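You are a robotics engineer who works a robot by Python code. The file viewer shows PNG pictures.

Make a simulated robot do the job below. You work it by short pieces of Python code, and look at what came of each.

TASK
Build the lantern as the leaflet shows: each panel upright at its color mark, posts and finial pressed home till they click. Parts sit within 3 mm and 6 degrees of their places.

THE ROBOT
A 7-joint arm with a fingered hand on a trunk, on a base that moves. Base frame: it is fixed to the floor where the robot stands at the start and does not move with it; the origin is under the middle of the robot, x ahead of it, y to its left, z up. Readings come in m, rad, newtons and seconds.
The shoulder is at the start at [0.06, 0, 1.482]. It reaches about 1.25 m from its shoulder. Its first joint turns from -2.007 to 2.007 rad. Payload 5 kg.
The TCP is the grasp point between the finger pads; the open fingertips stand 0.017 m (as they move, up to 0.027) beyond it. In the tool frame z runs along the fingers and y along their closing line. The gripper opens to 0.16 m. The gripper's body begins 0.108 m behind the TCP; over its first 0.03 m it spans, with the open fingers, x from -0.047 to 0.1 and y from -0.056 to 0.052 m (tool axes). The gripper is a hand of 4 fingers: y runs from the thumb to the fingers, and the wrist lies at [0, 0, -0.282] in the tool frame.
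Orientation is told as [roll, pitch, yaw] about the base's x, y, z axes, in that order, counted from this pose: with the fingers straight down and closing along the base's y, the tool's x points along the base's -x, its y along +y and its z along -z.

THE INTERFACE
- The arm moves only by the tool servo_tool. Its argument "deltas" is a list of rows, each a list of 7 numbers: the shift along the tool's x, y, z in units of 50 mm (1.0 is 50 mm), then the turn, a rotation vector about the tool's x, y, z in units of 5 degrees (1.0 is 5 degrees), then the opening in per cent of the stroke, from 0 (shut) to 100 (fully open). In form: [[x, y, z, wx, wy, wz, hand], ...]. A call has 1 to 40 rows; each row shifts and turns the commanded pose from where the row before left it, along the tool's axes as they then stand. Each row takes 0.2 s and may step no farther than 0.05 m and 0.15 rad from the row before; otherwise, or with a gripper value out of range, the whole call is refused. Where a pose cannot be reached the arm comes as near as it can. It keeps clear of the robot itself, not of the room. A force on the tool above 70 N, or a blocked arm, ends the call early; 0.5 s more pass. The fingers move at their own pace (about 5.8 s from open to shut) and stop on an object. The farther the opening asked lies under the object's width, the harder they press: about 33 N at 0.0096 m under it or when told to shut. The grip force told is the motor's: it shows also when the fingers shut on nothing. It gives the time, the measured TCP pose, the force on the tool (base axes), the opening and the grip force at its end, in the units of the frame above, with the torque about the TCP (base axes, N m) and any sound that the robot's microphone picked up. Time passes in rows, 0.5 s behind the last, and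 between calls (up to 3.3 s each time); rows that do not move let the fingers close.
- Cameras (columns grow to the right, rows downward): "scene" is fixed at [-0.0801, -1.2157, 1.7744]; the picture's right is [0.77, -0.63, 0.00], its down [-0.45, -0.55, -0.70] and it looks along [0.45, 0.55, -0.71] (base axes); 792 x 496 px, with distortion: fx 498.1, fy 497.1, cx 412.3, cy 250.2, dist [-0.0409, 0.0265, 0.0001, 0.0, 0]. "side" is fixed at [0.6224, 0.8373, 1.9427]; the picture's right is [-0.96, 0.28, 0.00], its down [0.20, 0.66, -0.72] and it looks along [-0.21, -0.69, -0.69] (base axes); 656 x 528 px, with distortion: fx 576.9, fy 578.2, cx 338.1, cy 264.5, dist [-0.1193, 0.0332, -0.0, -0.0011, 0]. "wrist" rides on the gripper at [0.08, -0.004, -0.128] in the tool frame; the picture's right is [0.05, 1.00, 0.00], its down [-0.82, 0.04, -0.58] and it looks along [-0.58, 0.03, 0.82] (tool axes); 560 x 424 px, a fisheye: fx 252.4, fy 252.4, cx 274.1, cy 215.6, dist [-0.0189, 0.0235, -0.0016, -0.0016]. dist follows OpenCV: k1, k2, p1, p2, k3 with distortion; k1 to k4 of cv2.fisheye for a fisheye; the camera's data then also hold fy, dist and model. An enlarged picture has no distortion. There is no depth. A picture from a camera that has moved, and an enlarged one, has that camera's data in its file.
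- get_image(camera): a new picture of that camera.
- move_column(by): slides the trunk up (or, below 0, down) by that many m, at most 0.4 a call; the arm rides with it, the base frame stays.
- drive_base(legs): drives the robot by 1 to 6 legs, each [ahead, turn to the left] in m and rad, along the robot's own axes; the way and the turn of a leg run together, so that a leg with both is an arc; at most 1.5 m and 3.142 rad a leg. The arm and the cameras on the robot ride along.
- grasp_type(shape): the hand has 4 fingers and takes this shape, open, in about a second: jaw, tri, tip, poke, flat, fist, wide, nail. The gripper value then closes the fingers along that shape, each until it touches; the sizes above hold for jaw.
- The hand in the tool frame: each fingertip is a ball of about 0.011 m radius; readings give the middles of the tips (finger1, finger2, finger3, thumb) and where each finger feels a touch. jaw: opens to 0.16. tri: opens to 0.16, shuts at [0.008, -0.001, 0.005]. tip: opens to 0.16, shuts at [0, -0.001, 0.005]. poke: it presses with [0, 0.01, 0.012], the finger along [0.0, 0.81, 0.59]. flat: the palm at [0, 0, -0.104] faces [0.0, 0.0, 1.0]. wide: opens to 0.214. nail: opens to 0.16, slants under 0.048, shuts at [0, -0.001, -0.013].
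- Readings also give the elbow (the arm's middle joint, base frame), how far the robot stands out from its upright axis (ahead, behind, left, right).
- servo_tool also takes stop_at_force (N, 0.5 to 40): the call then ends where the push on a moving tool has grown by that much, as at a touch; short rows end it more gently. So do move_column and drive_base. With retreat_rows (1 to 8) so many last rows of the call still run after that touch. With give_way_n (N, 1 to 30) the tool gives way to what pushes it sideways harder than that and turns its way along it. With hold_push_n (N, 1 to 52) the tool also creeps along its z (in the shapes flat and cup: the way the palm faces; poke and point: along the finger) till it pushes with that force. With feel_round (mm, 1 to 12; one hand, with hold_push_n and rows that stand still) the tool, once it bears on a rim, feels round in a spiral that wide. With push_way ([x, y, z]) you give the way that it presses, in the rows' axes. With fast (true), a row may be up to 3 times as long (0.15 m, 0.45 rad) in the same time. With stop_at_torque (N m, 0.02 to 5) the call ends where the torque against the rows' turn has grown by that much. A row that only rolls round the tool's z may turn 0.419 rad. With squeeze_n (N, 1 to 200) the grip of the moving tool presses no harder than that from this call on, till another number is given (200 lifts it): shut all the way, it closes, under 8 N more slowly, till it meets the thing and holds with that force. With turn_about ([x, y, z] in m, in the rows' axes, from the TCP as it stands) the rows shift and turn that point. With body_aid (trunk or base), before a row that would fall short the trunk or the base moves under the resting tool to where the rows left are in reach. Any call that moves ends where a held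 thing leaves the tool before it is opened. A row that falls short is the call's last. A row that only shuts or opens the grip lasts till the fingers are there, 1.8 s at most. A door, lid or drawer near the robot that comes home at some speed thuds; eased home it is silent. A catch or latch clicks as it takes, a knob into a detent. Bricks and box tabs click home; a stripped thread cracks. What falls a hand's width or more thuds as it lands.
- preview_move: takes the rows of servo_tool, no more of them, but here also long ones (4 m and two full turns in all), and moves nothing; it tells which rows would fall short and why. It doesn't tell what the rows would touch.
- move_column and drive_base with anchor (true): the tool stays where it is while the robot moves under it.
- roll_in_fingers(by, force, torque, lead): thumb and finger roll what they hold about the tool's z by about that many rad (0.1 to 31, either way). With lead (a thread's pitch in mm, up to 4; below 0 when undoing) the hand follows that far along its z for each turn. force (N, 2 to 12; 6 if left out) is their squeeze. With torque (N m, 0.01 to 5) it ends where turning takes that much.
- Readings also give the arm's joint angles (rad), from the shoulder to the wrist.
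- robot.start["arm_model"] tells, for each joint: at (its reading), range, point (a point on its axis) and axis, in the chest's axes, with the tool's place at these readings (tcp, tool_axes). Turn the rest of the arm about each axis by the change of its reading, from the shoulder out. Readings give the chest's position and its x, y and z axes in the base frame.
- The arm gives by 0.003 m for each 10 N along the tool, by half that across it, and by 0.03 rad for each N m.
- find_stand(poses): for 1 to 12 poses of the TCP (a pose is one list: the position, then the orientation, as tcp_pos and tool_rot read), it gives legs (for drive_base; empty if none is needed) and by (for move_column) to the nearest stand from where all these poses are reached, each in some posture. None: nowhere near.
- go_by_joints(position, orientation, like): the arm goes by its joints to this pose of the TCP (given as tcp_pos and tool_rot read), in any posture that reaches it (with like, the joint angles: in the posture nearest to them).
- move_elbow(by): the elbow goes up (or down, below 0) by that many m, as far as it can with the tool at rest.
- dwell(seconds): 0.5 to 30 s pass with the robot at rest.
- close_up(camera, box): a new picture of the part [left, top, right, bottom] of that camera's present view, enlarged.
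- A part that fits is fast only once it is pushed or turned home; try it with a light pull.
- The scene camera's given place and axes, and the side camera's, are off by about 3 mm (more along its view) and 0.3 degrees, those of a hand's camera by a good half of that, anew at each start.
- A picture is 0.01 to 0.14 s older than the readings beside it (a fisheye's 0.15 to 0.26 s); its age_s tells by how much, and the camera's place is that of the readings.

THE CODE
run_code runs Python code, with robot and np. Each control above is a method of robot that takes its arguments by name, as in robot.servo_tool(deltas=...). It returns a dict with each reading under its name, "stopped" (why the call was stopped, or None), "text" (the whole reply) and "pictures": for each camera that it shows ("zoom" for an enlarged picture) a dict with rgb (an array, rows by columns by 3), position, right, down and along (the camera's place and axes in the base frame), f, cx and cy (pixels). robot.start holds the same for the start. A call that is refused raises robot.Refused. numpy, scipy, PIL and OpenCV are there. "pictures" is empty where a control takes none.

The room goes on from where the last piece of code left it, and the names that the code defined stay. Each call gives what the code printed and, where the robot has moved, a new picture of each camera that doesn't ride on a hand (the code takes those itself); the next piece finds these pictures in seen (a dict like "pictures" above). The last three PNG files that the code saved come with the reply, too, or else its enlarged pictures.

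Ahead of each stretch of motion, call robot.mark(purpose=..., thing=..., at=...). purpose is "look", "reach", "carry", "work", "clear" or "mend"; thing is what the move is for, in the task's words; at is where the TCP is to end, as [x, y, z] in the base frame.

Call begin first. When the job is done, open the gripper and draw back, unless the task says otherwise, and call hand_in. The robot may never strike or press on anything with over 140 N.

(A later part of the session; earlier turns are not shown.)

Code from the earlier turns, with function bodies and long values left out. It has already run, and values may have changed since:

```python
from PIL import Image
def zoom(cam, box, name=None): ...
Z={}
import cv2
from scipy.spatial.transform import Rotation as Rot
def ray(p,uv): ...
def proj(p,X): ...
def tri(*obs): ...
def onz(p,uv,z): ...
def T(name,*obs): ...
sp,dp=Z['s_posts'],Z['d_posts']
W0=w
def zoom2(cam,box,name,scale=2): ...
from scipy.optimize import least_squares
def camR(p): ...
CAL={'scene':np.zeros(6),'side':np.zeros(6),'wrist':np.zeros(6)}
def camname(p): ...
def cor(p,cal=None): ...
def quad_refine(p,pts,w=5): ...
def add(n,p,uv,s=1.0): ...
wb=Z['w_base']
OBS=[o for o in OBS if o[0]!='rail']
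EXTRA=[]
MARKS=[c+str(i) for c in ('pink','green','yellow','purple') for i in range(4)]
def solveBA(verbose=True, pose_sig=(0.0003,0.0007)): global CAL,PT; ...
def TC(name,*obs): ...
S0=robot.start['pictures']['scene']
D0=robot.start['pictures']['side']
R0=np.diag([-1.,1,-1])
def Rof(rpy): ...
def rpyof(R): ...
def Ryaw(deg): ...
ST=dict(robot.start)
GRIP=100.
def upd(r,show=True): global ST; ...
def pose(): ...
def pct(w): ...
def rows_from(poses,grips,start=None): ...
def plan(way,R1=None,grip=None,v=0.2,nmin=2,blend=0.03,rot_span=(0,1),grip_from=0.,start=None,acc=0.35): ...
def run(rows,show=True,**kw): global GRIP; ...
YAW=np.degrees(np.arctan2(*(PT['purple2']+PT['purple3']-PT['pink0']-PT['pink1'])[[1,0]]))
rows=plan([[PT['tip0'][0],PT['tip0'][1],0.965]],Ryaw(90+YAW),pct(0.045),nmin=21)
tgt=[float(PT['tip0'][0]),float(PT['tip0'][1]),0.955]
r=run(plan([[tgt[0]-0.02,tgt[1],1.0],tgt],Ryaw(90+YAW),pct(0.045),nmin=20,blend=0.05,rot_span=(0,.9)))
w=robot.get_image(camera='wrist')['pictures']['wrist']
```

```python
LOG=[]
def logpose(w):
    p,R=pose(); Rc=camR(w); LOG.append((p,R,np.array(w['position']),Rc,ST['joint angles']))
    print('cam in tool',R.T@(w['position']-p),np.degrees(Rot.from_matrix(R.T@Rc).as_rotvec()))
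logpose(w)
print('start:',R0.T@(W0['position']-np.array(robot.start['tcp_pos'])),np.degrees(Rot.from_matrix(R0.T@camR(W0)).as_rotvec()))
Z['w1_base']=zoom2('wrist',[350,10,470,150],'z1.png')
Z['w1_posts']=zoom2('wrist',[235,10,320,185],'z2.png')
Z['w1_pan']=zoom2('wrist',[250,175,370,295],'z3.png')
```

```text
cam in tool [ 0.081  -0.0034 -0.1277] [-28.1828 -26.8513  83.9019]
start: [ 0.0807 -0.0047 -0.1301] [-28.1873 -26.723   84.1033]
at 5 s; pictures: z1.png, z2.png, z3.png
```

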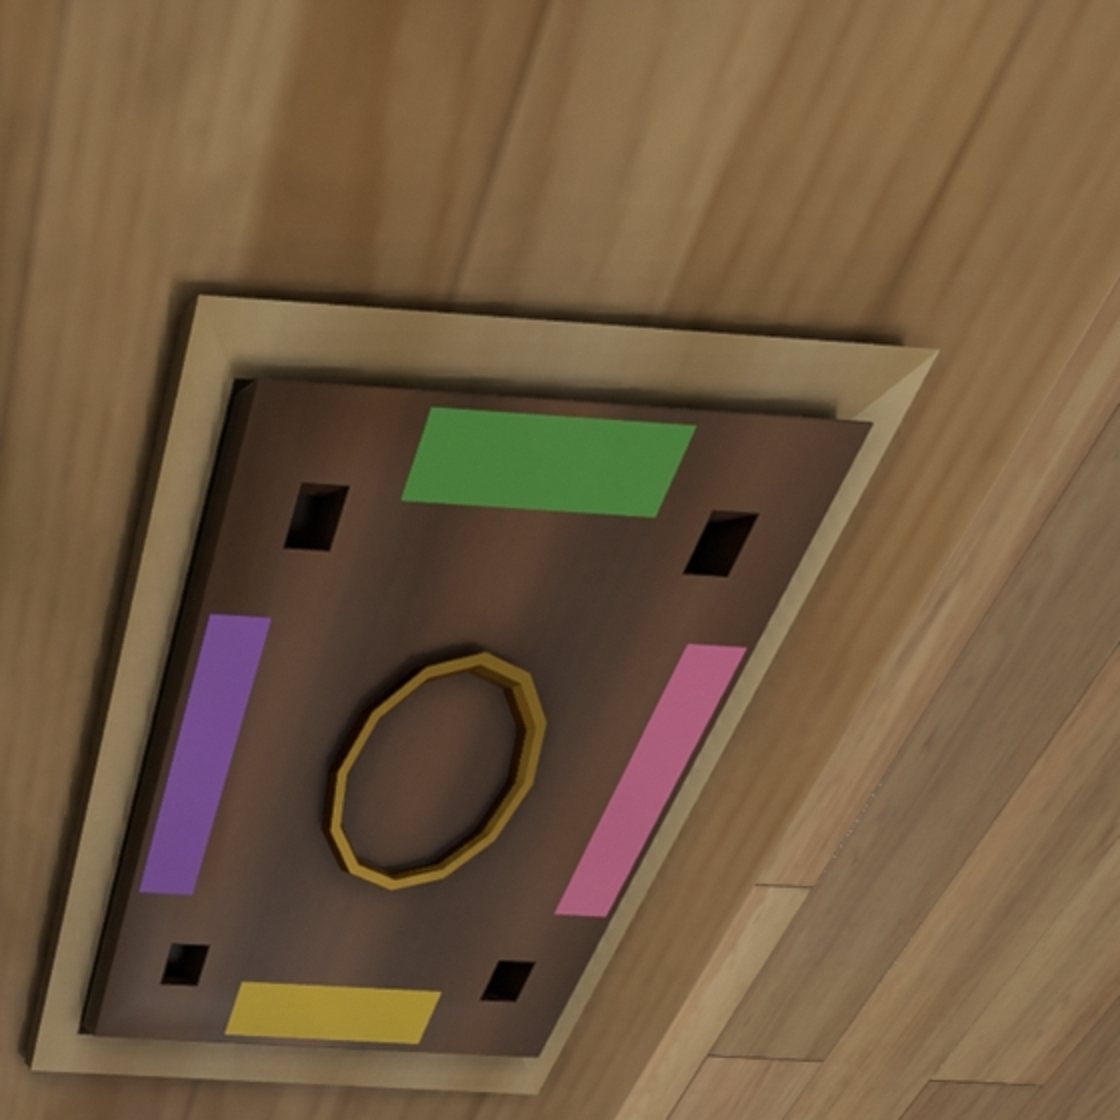

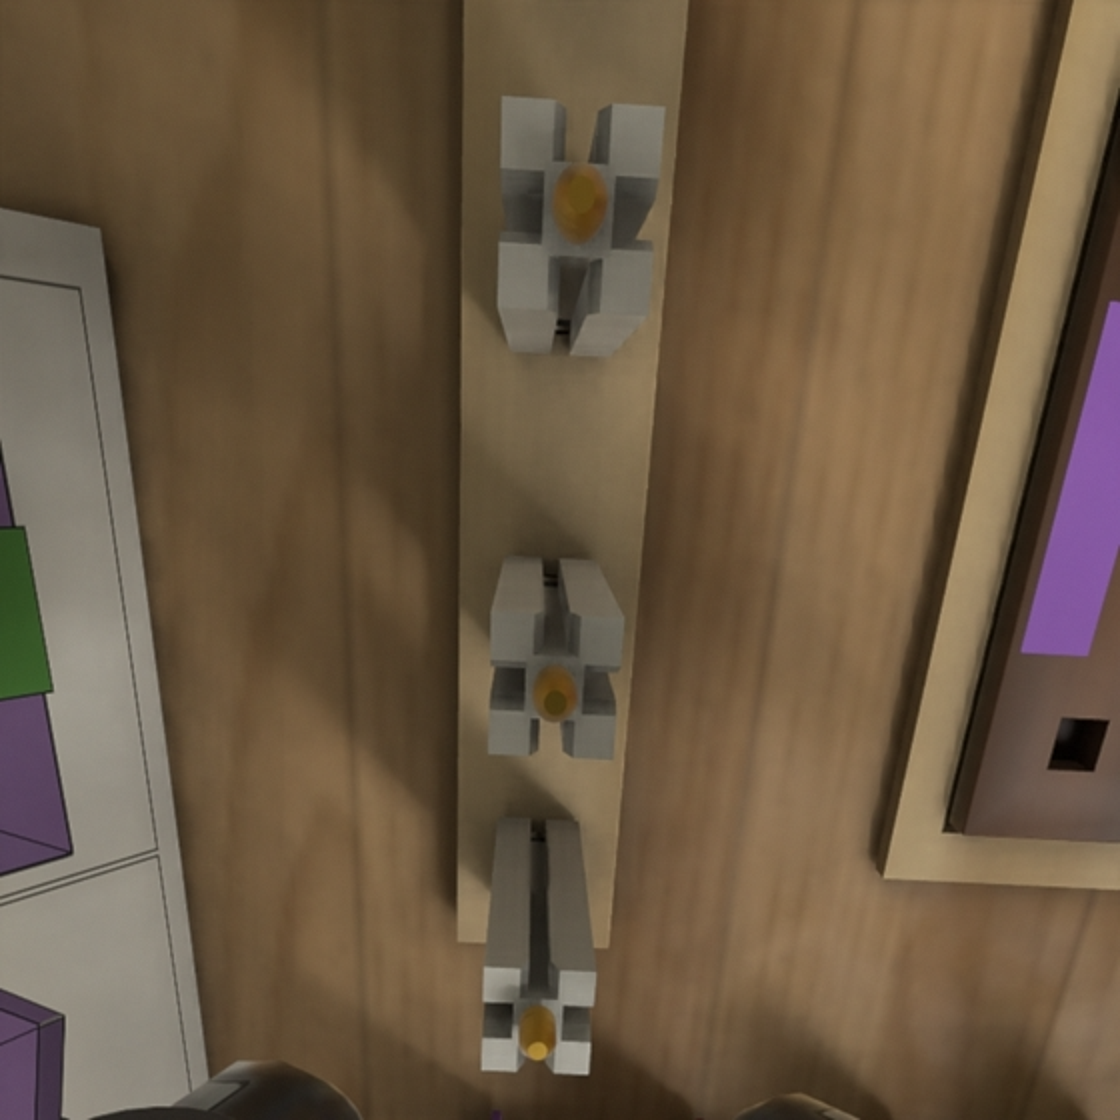

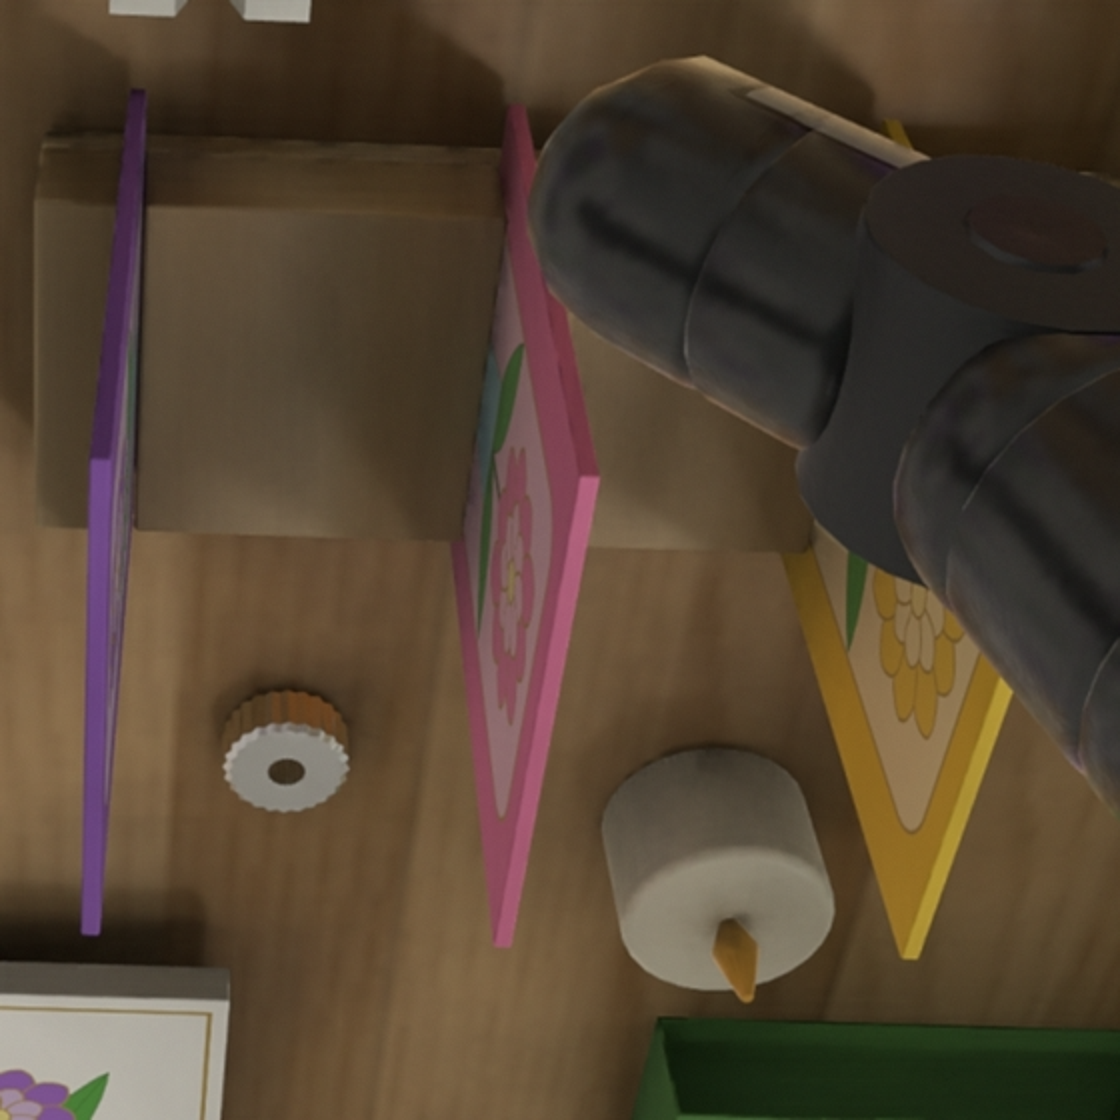

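```python
def addmarks(p,which=('pink','green','yellow','purple'),w=12):
    for n in which:
        u=proj(cor(p),[PT[n+str(i)] for i in range(4)])
        u1=quad_refine(p,u,w); u2=quad_refine(p,u1,4)
        print(n,(u2-u).round(1).tolist())
        for i in range(4): add(n+str(i),p,u2[i],.7)
p=Z['w1_base']
for n,q in {'green':[(696,425),(656,517),(401,499),(431,407)],'pink':[(746,647),(606,917),(555,914),(688,644)],'yellow':[(441,991),(419,1043),(225,1034),(242,982)],'purple':[(271,618),(193,894),(139,891),(210,614)]}.items():
    u=quad_refine(p,q,3.5); print(n,(u-proj(cor(p),[PT[n+str(i)] for i in range(4)])).round(1).tolist())
    for i in range(4): add(n+str(i),p,u[i],.7)
p=Z['w1_posts']; add('tip2',p,(582,194));add('tip1',p,(555,702));add('tip0',p,(537.5,1050))
p=Z['w1_pan']; add('Ppurple-',p,(100,460));add('Ppurple+',p,(91,935));add('Ppink-',p,(589,477));add('Ppink+',p,(502,947));add('Pyellow+',p,(910,959));add('nut1',p,(286.5,771.5))
add('flame',p,(746,998),2);add('flame',Z['s_pan'],(195,141),1.5);add('flame',Z['d_pan'],(466,378),1.5)
solveBA(pose_sig=(.0005,.0015))
for n in PT:
    if n not in MARKS: print(n,PT[n])
AM=robot.start['arm_model']
def FK(r):
    q=np.array(r['joint angles'])-AM['at']; M=np.eye(4)
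    for a,pt,ax in zip(q,AM['point'],AM['axis']):
        ax=np.array(ax)/np.linalg.norm(ax); Rr=Rot.from_rotvec(ax*a).as_matrix(); A=np.eye(4);A[:3,:3]=Rr;A[:3,3]=pt-Rr@pt; M=M@A
    C=np.array(r['chest axes']).T
    return np.array(r['chest position'])+C@(M[:3,:3]@AM['tcp']+M[:3,3]), C@M[:3,:3]@np.array(AM['tool_axes']).T
for r_,w_ in ((robot.start,W0),(ST,w)):
    p_,R_=FK(r_); print(p_,np.degrees(rpyof(R_)),'cam in FK tool',R_.T@(w_['position']-p_),np.degrees(Rot.from_matrix(R_.T@camR(w_)).as_rotvec()))
Z['s_hand1']=zoom('scene',[315,150,435,250],'z2.png')
Z['d_hand1']=zoom('side',[225,135,325,215],'z3.png')
Z['s_cap']=zoom('scene',[195,125,261,167],'z1.png')
```

```text
green [[8.8, -26.8], [9.8, -25.9], [6.7, -23.0], [5.8, -23.2]]
pink [[11.4, -25.3], [10.9, -20.4], [10.0, -19.8], [10.3, -24.5]]
yellow [[9.5, -17.9], [9.4, -17.1], [7.8, -15.3], [7.8, -16.0]]
purple [[6.4, -19.7], [7.0, -16.0], [7.4, -16.0], [6.3, -19.6]]
scene [ 1.8418  3.7895 -4.2182] [-0.0844 -0.192  -0.0378]
side [-1.6447 -1.4399  1.0653] [-0.1503  0.0335 -0.0054]
wrist [-0.9824  0.977   1.3454] [0.1253 0.0001 0.046 ]
pose err [[-0.02 -0.26  0.24  0.44  1.69 -3.49]
 [-0.07  0.35 -0.19  0.3  -1.69  4.95]]
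rms 0.5088178860209616
  out green0 side [1.4889 3.0594]
  out green3 side [1.7058 3.1263]
sd of pink0 mm [0.7001 0.7916 2.1249]
Pgreen+ [ 0.2941 -0.308   0.8918]
Pgreen- [ 0.2981 -0.3858  0.8918]
Ppink+ [ 0.4043 -0.3028  0.892 ]
Ppink- [ 0.4077 -0.3817  0.8917]
Ppurple+ [ 0.4589 -0.3002  0.8919]
Ppurple- [ 0.4626 -0.3793  0.8917]
Pyellow+ [ 0.3495 -0.3052  0.8921]
Pyellow- [ 0.3529 -0.3841  0.8919]
captip [0.3172 0.2851 0.8451]
fin [ 0.7916 -0.6858  0.8164]
flame [ 0.3443 -0.2336  0.8411]
nut1 [ 0.4246 -0.2482  0.8086]
nut2 [ 0.6608 -0.7314  0.8086]
rh++ [ 0.5748 -0.6601  0.8185]
rh+- [ 0.5729 -0.7502  0.8185]
rh-+ [ 0.4848 -0.6585  0.8186]
rh-- [ 0.4831 -0.7484  0.8185]
stud [0.2503 0.4831 0.8304]
tip0 [ 0.4563 -0.4498  0.9159]
tip1 [ 0.4586 -0.4995  0.916 ]
tip2 [ 0.4607 -0.5493  0.916 ]
tip3 [ 0.4629 -0.5994  0.9159]
[ 0.1102 -0.5494  1.0966] [ 0.0477 -0.016  -0.0123] cam in FK tool [ 0.0804 -0.0055 -0.1289] [-28.1395 -26.7406  84.0803]
[ 0.4546 -0.4489  0.9569] [ 0.206  -0.0719 92.5818] cam in FK tool [ 0.0805 -0.0045 -0.1275] [-28.0956 -26.7478  83.9804]
at 5 s; pictures: z2.png, z3.png, z1.png
```

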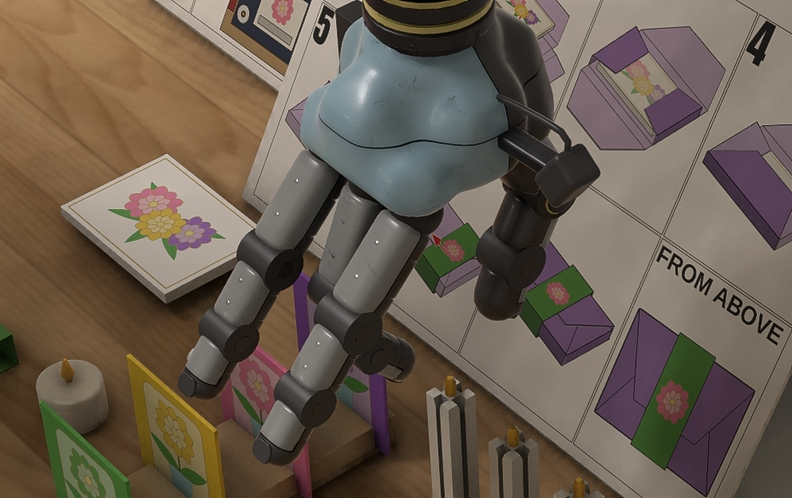

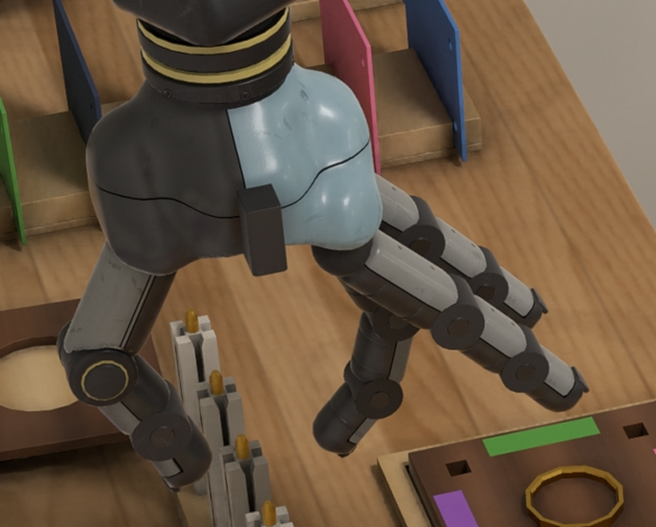

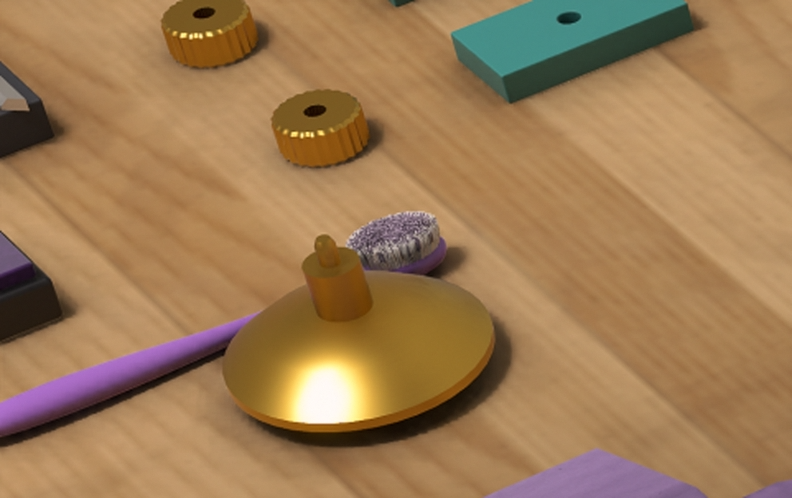

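```python
OBS=[o for o in OBS if not(o[0] in('green0','green3') and camname(o[1])=='side')]
add('captip',Z['s_cap'],(323,239),1.5)
solveBA(pose_sig=(.0007,.003))
def baseframe():
    M=np.array([PT[m] for m in MARKS]); c=M.mean(0)
    ex=np.mean([PT['purple%d'%i]-PT['pink%d'%i] for i in range(4)],0); ey=np.mean([PT['yellow%d'%i]-PT['green%d'%i] for i in range(4)],0)
    yaw=(np.arctan2(ex[1],ex[0])+np.arctan2(-ey[0],ey[1]))/2
    print('centre',c,'yaw',np.degrees(yaw),np.linalg.norm(ex),np.linalg.norm(ey))
    return c,yaw
BC,BY=baseframe(); RB=Rot.from_euler('z',BY).as_matrix(); YAW=np.degrees(BY)
def B(x): return BC+np.array(x,float)@RB.T
def toB(X): return (np.array(X)-BC)@RB
for q in ([(252,379),(315,379),(316,433),(255,433)],[(787,383),(851,383),(846,438),(784,438)],[(272,807),(328,808),(329,851),(274,851)],[(753,811),(809,811),(806,855),(750,855)]):
    u=quad_refine(wb,q,4); X=toB([onz(cor(wb),a,BC[2]) for a in u])*1000; print(X.mean(0),X.max(0)-X.min(0))
p=cor(Z['w1_posts'])
print('post top corner',TC('c',(Z['w1_posts'],(595,971)),(sp,(245,77))))
for z in (0.906,):
  for q in ([(501,96),(666,107),(652,309),(497,303)],[(490,612),(625,618),(613,759),(488,753)],[(484,967),(595,971),(589,1075),(481,1071)]):
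    X=np.array([onz(p,a,z) for a in q]); print(X.mean(0),np.linalg.norm(X-np.roll(X,1,0),axis=1),np.degrees(np.arctan2(*(X[0]-X[1]+X[3]-X[2])[[1,0]])))
for i in range(4): print(PT['tip%d'%i],toB(PT['tip%d'%i]))
TC('rack corner -x,+y',(sp,(194,205)),(dp,(424,465)))
print('post0 foot',[onz(cor(sp),(253,228),z) for z in (0.814,0.816,0.818)])
print(PT['captip'],PT['fin'],PT['flame'])
```

```text
scene [ 1.298   3.7187 -4.2377] [-0.0629 -0.1801 -0.0307]
side [-1.1181 -0.7535  1.5455] [-0.1053  0.021  -0.0098]
wrist [-0.7062  1.0813  0.9295] [ 0.0636 -0.0041  0.043 ]
pose err [[-0.02 -0.35  0.37  0.84  1.54 -3.39]
 [-0.11  0.56 -0.3   0.77 -1.65  5.46]]
rms 0.390134373638078
sd of pink0 mm [0.8472 0.9285 2.1562]
centre [ 0.2997 -0.5316  0.8169] yaw 2.502848584509315 0.11102202470292831 0.11093030328909198
[-44.4322 -45.5279   0.    ] [10.6256 10.6371  0.    ]
[-44.037   44.5576   0.    ] [10.6003 10.4981  0.    ]
[ 45.6859 -45.8331   0.    ] [10.4348 10.4132  0.    ]
[46.0029 44.2072  0.    ] [10.5673 10.5447  0.    ]
c [ 0.4477 -0.4597  0.9055] res mm [ 0.1 -0.1 -0. ]
post top corner [ 0.4477 -0.4597  0.9055]
[ 0.4608 -0.5495  0.906 ] [0.0176 0.0181 0.0173 0.0184] 3.3485225830472882
[ 0.4584 -0.4998  0.906 ] [0.0177 0.0181 0.0178 0.0179] 3.1248705084647788
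[ 0.4559 -0.4501  0.906 ] [0.0181 0.0176 0.0182 0.0181] 3.2456764665279696
[ 0.4561 -0.4498  0.9166] [0.1598 0.0749 0.0997]
[ 0.4583 -0.4995  0.9168] [0.1599 0.0251 0.0998]
[ 0.4604 -0.5492  0.9167] [ 0.1598 -0.0247  0.0998]
[ 0.4627 -0.5992  0.9167] [ 0.1599 -0.0747  0.0997]
rack corner -x,+y [ 0.4372 -0.4312  0.8148] res mm [ 0.1 -0.   0. ]
post0 foot [array([ 0.449 , -0.4579,  0.814 ]), array([ 0.4478, -0.4594,  0.816 ]), array([ 0.4467, -0.461 ,  0.818 ])]
[0.3166 0.2847 0.8451] [ 0.7912 -0.6856  0.8173] [ 0.3442 -0.2335  0.8419]
at 5 s; pictures: none, as the robot has not moved
```

```python
def pose():
    p1,R1=np.array(ST['tcp_pos'],float),Rof(ST['tool_rot']); p2,R2=FK(ST)
    return (p1+p2)/2, Rot.from_matrix([R1,R2]).mean().as_matrix()
def hold(g,n=1): return [[0,0,0,0,0,0,float(g)]]*n
def L(x): return [round(float(a),4) for a in x]
RP=Ryaw(90+YAW)
g=B([0.160-0.0005,0.075,0.076]); 
robot.mark(purpose='reach',thing='first post',at=L(g))
run(plan([g],RP,pct(0.032),v=0.12))
print(pose()[0]-g)
def wrist(name='z1.png'):
    w=robot.get_image(camera='wrist')['pictures']['wrist']
    if name: Image.fromarray(w['rgb']).resize((1120,848),Image.LANCZOS).save(name)
    logpose(w); return w
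w=wrist(None)
Z['w2']=zoom2('wrist',[205,110,345,240],'z1.png')
print(ST['fingertips'])
```

```text
t 6.9 tcp [0.4568, -0.4504, 0.891] rot [ 0.    0.11 92.53] F [-0.3, -0.4, -0.3] Tq [-0.01, -0.02, 0.02] w 0.033 gf 0.1 stop None
    joints allow a turn about the tool's z of : [1.745, -6.283]
[ 0.0002 -0.     -0.0014]
cam in tool [ 0.0808 -0.0035 -0.1287] [-28.0819 -26.8003  84.0588]
[[0.0301, 0.1242, -0.0145], [0.0005, 0.0263, 0.0061], [-0.0309, 0.1254, -0.0143], [-0.0002, -0.0294, 0.0045]]
at 7 s; pictures: scene, side, z1.png
```

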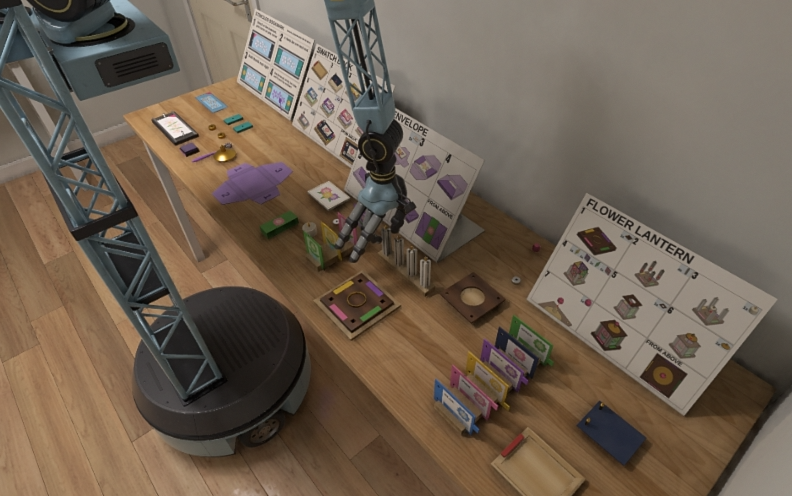

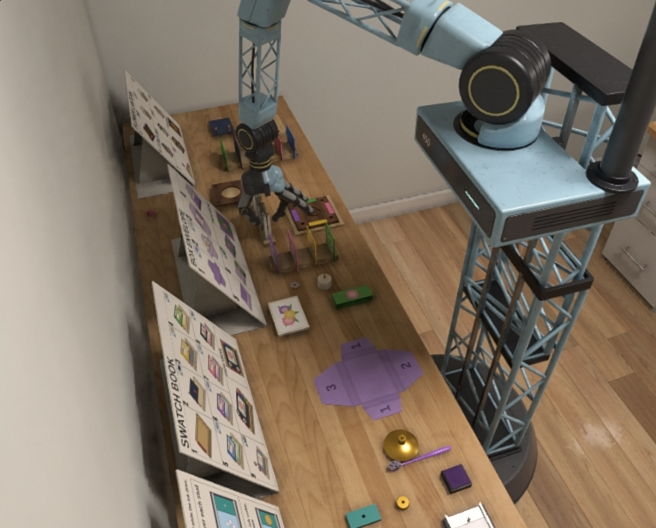

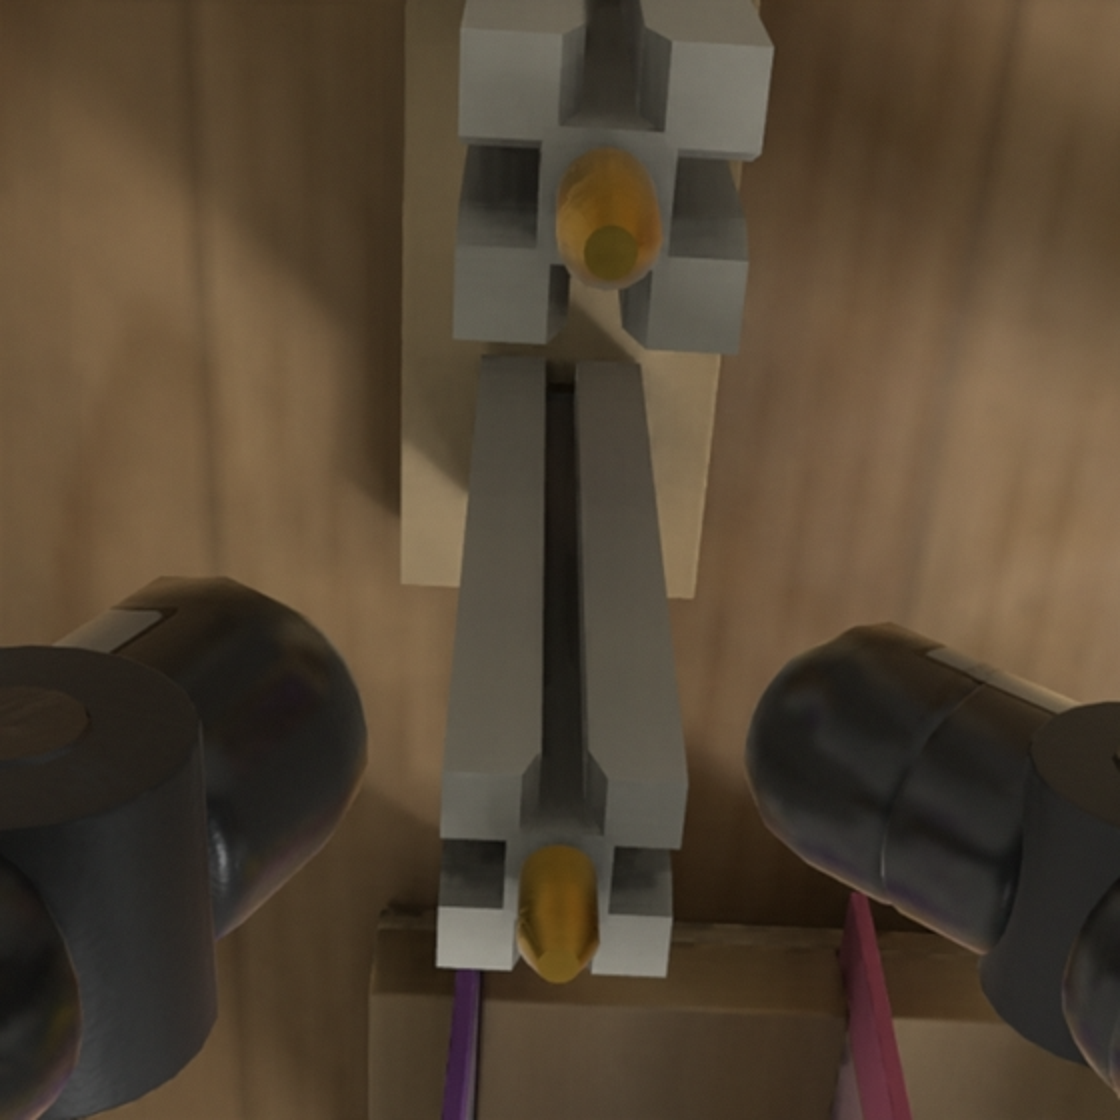

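```python
p=Z['w2']; print(proj(cor(p),[PT['tip0'],PT['tip1']]),'seen',(560,964),(611,252))
add('tip0',p,(560,964),1.5);add('tip1',p,(611,252),1.5)
solveBA(pose_sig=(.0007,.003)); baseframe()
def overlay(p,name,segs=(),balls=(),pts=()):
    im=p['rgb'].copy(); q=cor(p)
    for a,b in segs:
        u=proj(q,[a,b]); cv2.line(im,tuple((u[0]*16).astype(int)),tuple((u[1]*16).astype(int)),(0,255,255),1,cv2.LINE_AA,4)
    for c,rad in balls:
        d=c-q['position']; d/=np.linalg.norm(d); e1=np.cross(d,[0,0,1.]);e1/=np.linalg.norm(e1);e2=np.cross(d,e1)
        u=proj(q,[c+rad*(np.cos(t)*e1+np.sin(t)*e2) for t in np.linspace(0,6.283,60)]); cv2.polylines(im,[(u*16).astype(np.int32)],True,(0,255,0),1,cv2.LINE_AA,4)
    for c in pts:
        u=proj(q,c)[0]; cv2.circle(im,tuple((u*16).astype(int)),32,(255,0,0),-1,cv2.LINE_AA,4)
    Image.fromarray(im).save(name)
def tipballs():
    P,R=pose(); return [(P+R@np.array(t),r_) for t,r_ in zip(ST['fingertips'],(.011,.011,.011,.0125))]
overlay(p,'z1.png',balls=tipballs(),pts=[PT['tip0']-[0,0,z] for z in (0,.011,.03,.1)])
overlay(zoom('scene',[350,200,430,270]),'z2.png',balls=tipballs(),pts=[PT['tip0']-[0,0,z] for z in (0,.011,.03,.1)])
overlay(zoom('side',[235,185,305,245]),'z3.png',balls=tipballs(),pts=[PT['tip0']-[0,0,z] for z in (0,.011,.03,.1)])
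```

```text
[[554.5544 963.625 ]
 [601.0846 249.2018]] seen (560, 964) (611, 252)
scene [ 1.1712  3.7762 -4.4237] [-0.0667 -0.1782 -0.0237]
side [-1.1787 -0.76    1.56  ] [-0.1025  0.0285 -0.0083]
wrist [-0.7487  0.9737  0.7759] [ 0.0631 -0.0039  0.0268]
pose err [[-0.01 -0.36  0.37  0.92  1.46 -3.02]
 [ 0.11  0.6  -0.2   0.74 -1.62  5.93]
 [-0.23 -0.03 -0.11 -0.07  0.05 -0.84]]
rms 0.388321681740786
sd of pink0 mm [0.7705 0.8521 2.0957]
centre [ 0.2995 -0.5316  0.8169] yaw 2.496423438427764 0.11102655886642226 0.11093418504285843
at 7 s; pictures: z1.png, z2.png, z3.png
```

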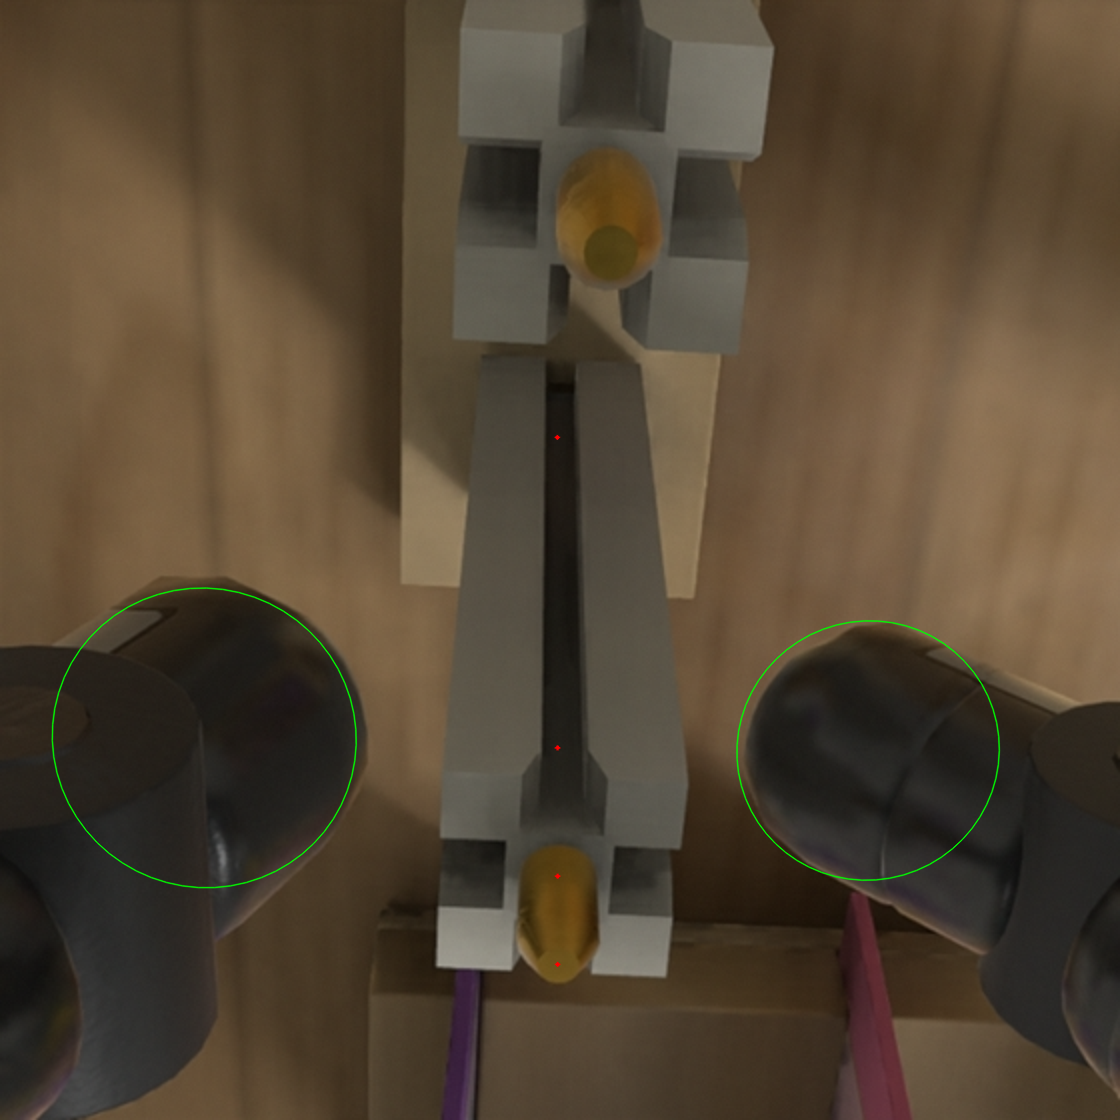

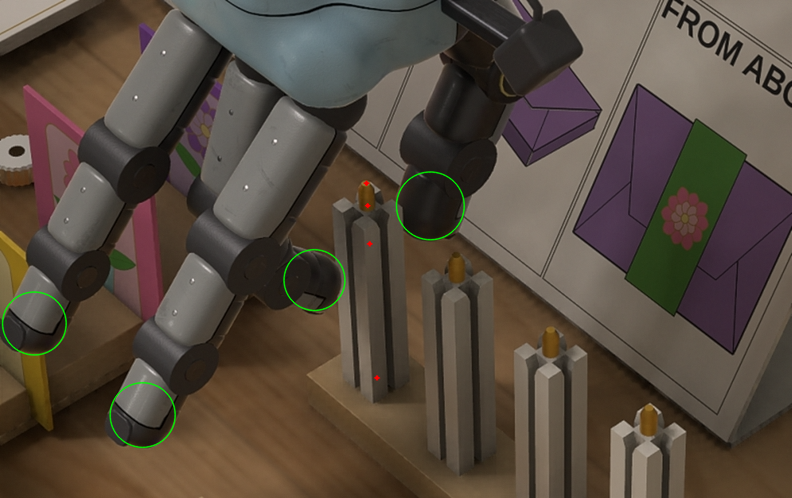

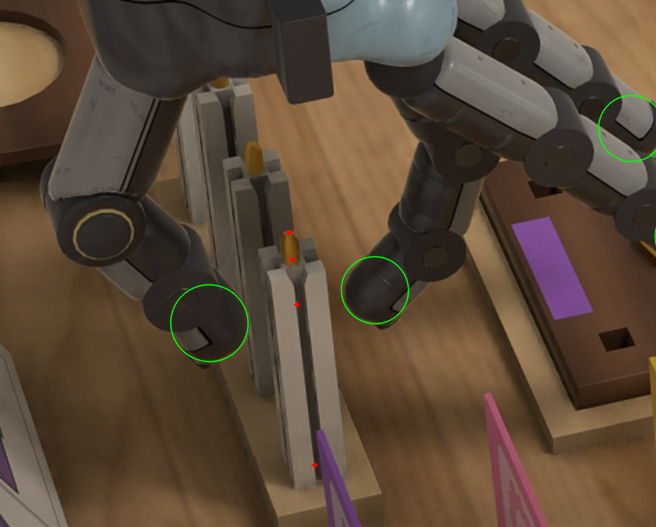

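```python
BC,BY=baseframe(); RB=Rot.from_euler('z',BY).as_matrix(); YAW=np.degrees(BY)
HOLES={'ky':(-.045,.045),'gk':(-.045,-.045),'yp':(.045,.045),'pg':(.045,-.045)}
run(hold(0,1))
print(ST['fingertips'])
robot.mark(purpose='carry',thing='first post',at=L(B([-.045,.045,.076])))
p0,_=pose()
run(plan([p0+[0,0,0.032]],v=0.06),stop_at_force=12)
a=zoom2('wrist',[205,110,345,240],'z1.png')
Z['s_p']=zoom('scene',[350,200,430,270],'z2.png')
Z['d_p']=zoom('side',[232,182,302,245],'z3.png')
```

```text
centre [ 0.2995 -0.5316  0.8169] yaw 2.496423438427764 0.11102655886642226 0.11093418504285843
t 8.6 tcp [0.4565, -0.4504, 0.8906] rot [ 0.    0.11 92.53] F [-0.8, -0.3, -0.3] Tq [-0.02, 0.03, 0.04] w 0.0148 gf 34.0 stop None
    mean force : [-0.08, 0.01, 0.07]
    touch : [None, [0.0, 0.0085, 0.005], None, [-0.0003, -0.0092, 0.0031]]
    joints allow a turn about the tool's z of : [1.745, -6.283]
[[0.0299, 0.111, -0.0052], [0.0004, 0.0159, 0.0054], [-0.0299, 0.1134, -0.0052], [-0.0004, -0.0183, 0.0022]]
t 10.4 tcp [0.4578, -0.4487, 0.9228] rot [ 0.    0.11 92.53] F [0.1, -0.2, -0.5] Tq [0.01, 0.0, 0.01] w 0.0147 gf 33.1 stop None
    touch : [None, [-0.0004, 0.0094, 0.0053], None, [0.0, -0.0097, 0.0029]]
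    joints allow a turn about the tool's z of : [1.745, -6.283]
at 10 s; pictures: scene, side, z1.png, z2.png, z3.png
```

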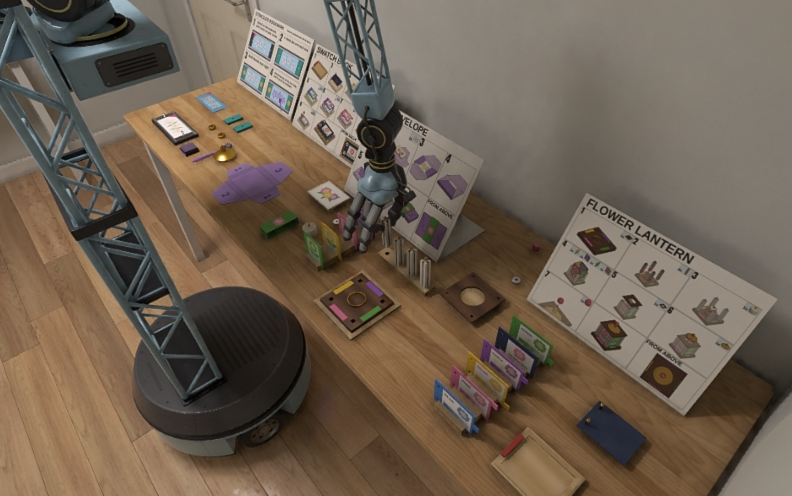

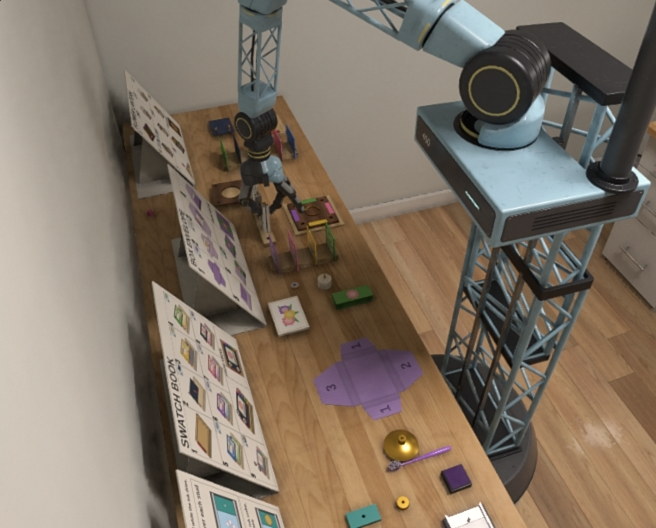

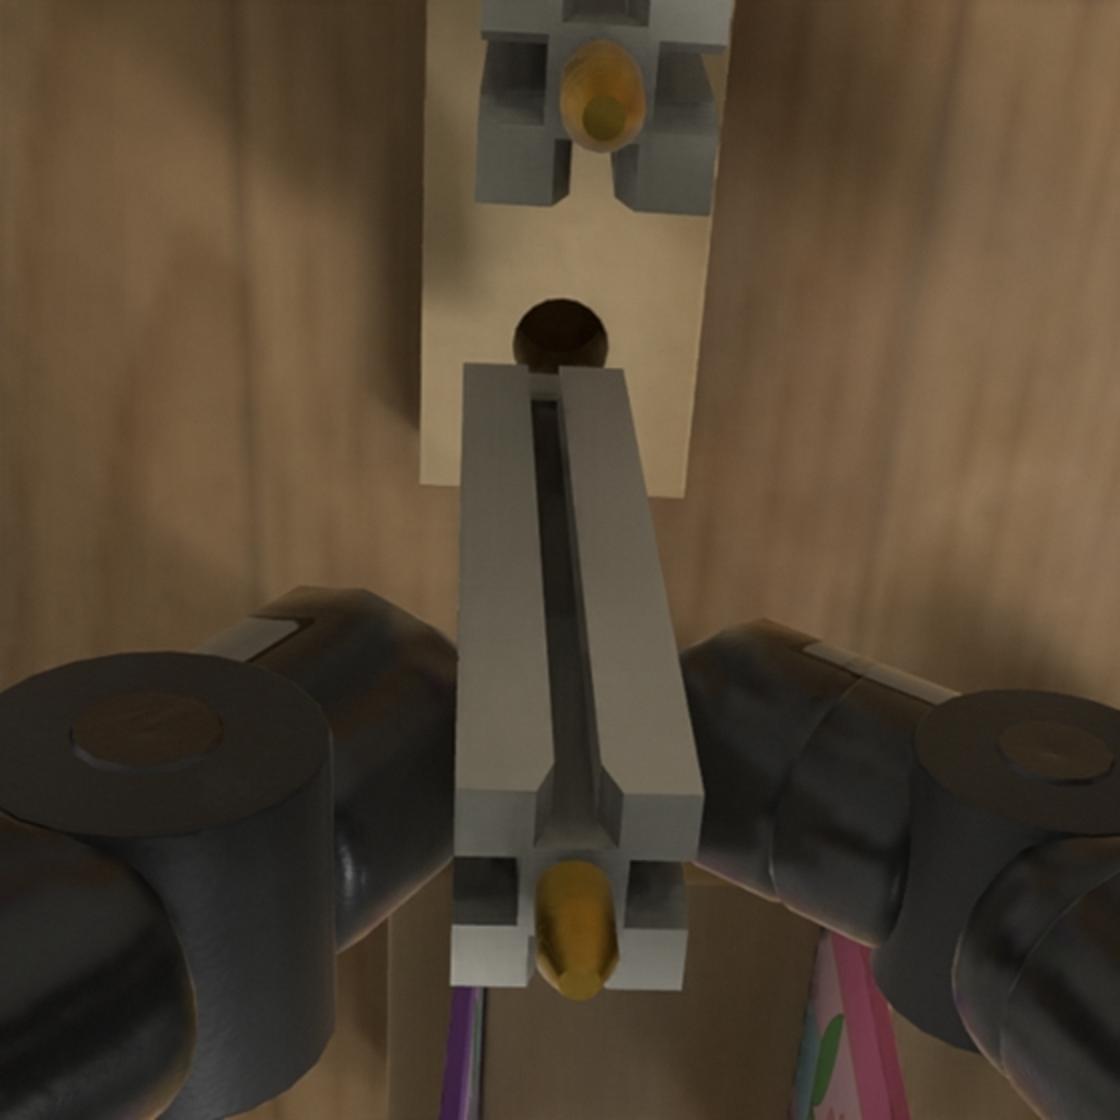

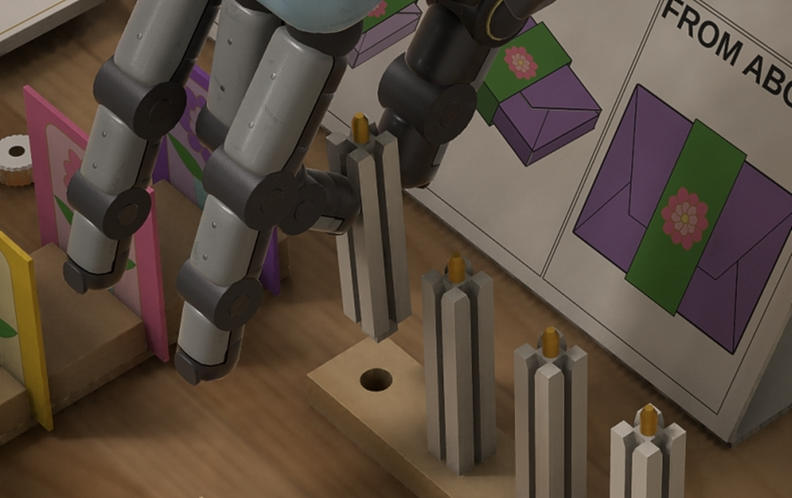

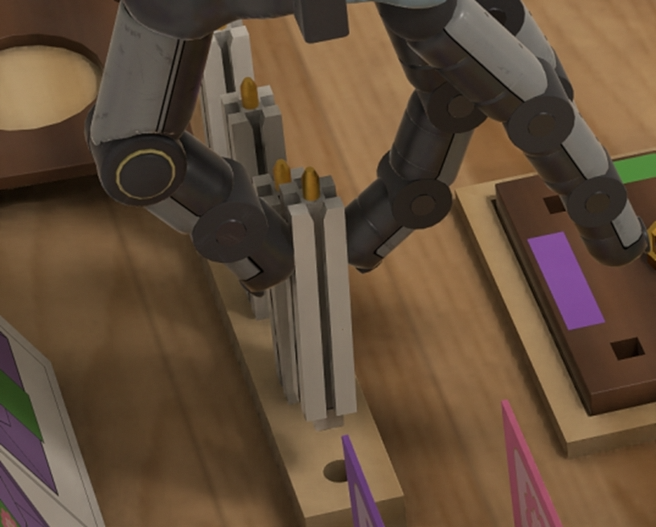

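```python
def shifted(p,e):
    q=dict(cor(p)); R=np.stack([q['right'],q['down'],q['along']],1)
    q['position']=q['position']+R@e[:3]; R2=R@Rot.from_rotvec(e[3:]).as_matrix(); q['right'],q['down'],q['along']=R2.T; return q
def fitpose(obs,t0,Rm0,fixed=(),show=True):
    """obs: (pic, model point mm, uv); fixed: (wrist pic, world point, uv)"""
    def f(x):
        R=Rot.from_rotvec(x[3:6]).as_matrix()@Rm0; r=[]
        for p,m,uv in obs:
            q=shifted(p,x[6:]) if camname(p)=='wrist' else cor(p)
            r+=list(proj(q,x[:3]+R@np.array(m)/1000)[0]-uv)
        for p,X,uv in fixed: r+=list(proj(shifted(p,x[6:]),X)[0]-uv)
        return np.r_[r,x[6:9]/.001,x[9:]/.004]
    s=least_squares(f,np.r_[t0,np.zeros(9)],x_scale=.001,loss='soft_l1',f_scale=2); x=s.x
    R=Rot.from_rotvec(x[3:6]).as_matrix()@Rm0
    if show: print('res',s.fun.round(1).tolist()); print('pos in base mm',(toB(x[:3])*1000).round(2),'rot deg',np.degrees(RB.T@x[3:6]).round(2))
    return x[:3],R
s,d=Z['s_p'],Z['d_p']
obs=[(s,(-9,-9,0),(376.5,340)),(s,(-9,9,0),(344,315)),(s,(9,-9,0),(411,319)),(s,(-9,-9,90),(360,159)),(s,(0,0,101),(360,115)),
(d,(9,9,0),(308,421)),(d,(-9,9,0),(357,412)),(d,(0,0,101),(310,168)),
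(a,(9,-9,0),(464,363)),(a,(-9,-9,0),(624,369)),(a,(9,-9,90),(455,789)),(a,(-9,-9,90),(703,796)),(a,(9,9,90),(451,984)),(a,(-9,9,90),(683,990)),(a,(0,0,101),(579,981))]
t,R=fitpose(obs,B([.16,.075,.03]),RB,[(a,PT['tip1'],(603,118))])
for zz in (8,10,12): print(zz,proj(cor(d),[t+R@np.array(m)/1000 for m in((5,5,-zz),(-5,5,-zz),(4,4,-zz),(-4,4,-zz))]).round(1).tolist())
z=zoom('side',[255,222,281,243],'z1.png'); z=zoom('scene',[372,238,404,258],'z2.png')
```

```text
res [-1.7, -0.8, -0.1, -1.0, 0.8, -3.7, -1.8, 2.6, -0.6, -0.9, -0.4, 0.2, 1.0, -0.7, 0.0, 1.8, 0.2, -0.1, 0.3, -0.4, 0.0, -0.8, 0.3, -1.9, 0.0, 1.1, -1.5, -0.8, 0.3, 2.0, 0.2, 0.8, -0.1, 0.3, 1.1, 1.3, 0.3, 1.0]
pos in base mm [162.11  74.85  31.64] rot deg [-0.31 -1.74  0.18]
8 [[317.3, 429.3], [345.2, 423.8], [319.4, 426.9], [341.7, 422.5]]
10 [[317.7, 433.6], [345.5, 428.1], [319.7, 431.3], [342.0, 426.9]]
12 [[318.0, 437.9], [345.8, 432.4], [320.1, 435.6], [342.3, 431.2]]
at 10 s; pictures: z1.png, z2.png
```

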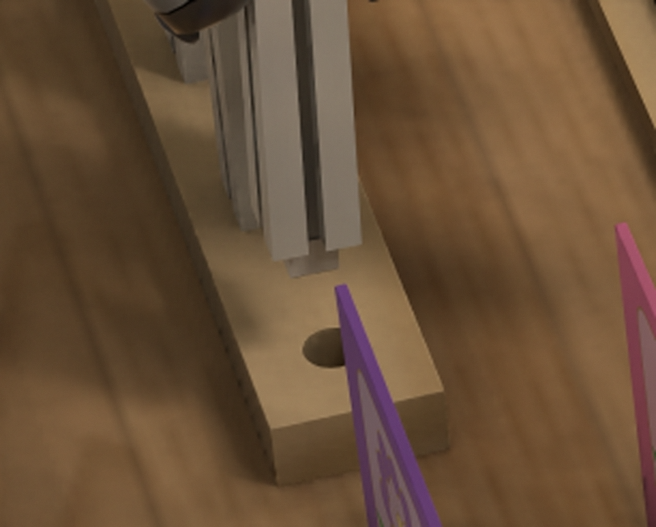

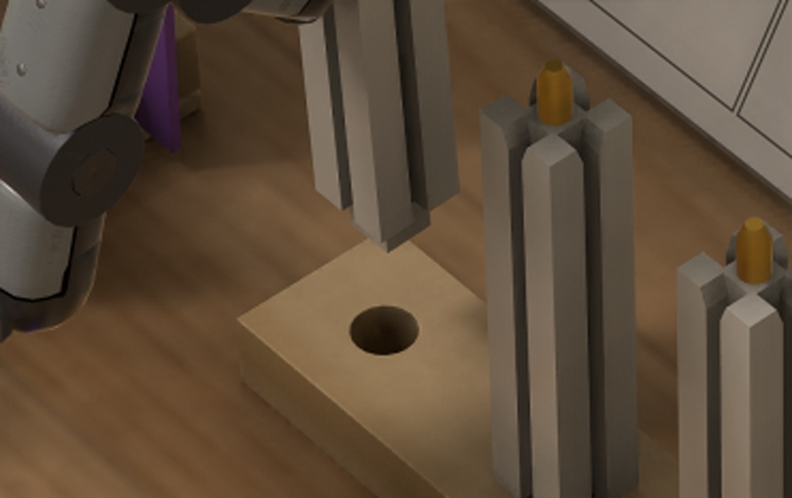

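```python
def tool_for(t,R,t1,R1):
    P,Q=pose(); D=R1@R.T; return t1+D@(P-t), D@Q
def zat(cam,X,half,name=None,scale=1):
    base={'scene':S0,'side':D0}.get(cam) or robot.get_image(camera='wrist')['pictures']['wrist']
    u=proj(cor(base),X); lo=u.min(0)-half; hi=u.max(0)+half; H_,W_=base['rgb'].shape[:2]
    box=[int(max(0,lo[0])),int(max(0,lo[1])),int(min(W_,hi[0]+1)),int(min(H_,hi[1]+1))]
    return zoom2(cam,box,name,scale)
h=B([*HOLES['ky'],0])
P,Q=tool_for(t,R,h+[0,0,.015],RB)
run(plan([P+[0.0,0,.017],P],Q,v=0.2,blend=0.015))
def postviews(h,names=('z1.png','z2.png','z3.png')):
    s=zat('scene',[h,h+[0,0,.115]],9,names[1],2); d=zat('side',[h,h+[0,0,.115]],8,names[2],2)
    a=zoom2('wrist',[185,90,335,240],names[0])
    return s,d,a
s,d,a=postviews(h)
```

```text
t 12.9 tcp [0.2515, -0.4893, 0.9078] rot [ 1.66 -0.34 92.48] F [0.5, 0.6, -1.0] Tq [0.02, -0.04, 0.0] w 0.0147 gf 32.4 stop None
    touch : [None, [-0.0003, 0.009, 0.0055], None, [-0.0004, -0.0092, 0.0034]]
    joints allow a turn about the tool's z of : [2.443, -6.283]
at 13 s; pictures: scene, side, z2.png, z3.png, z1.png
```

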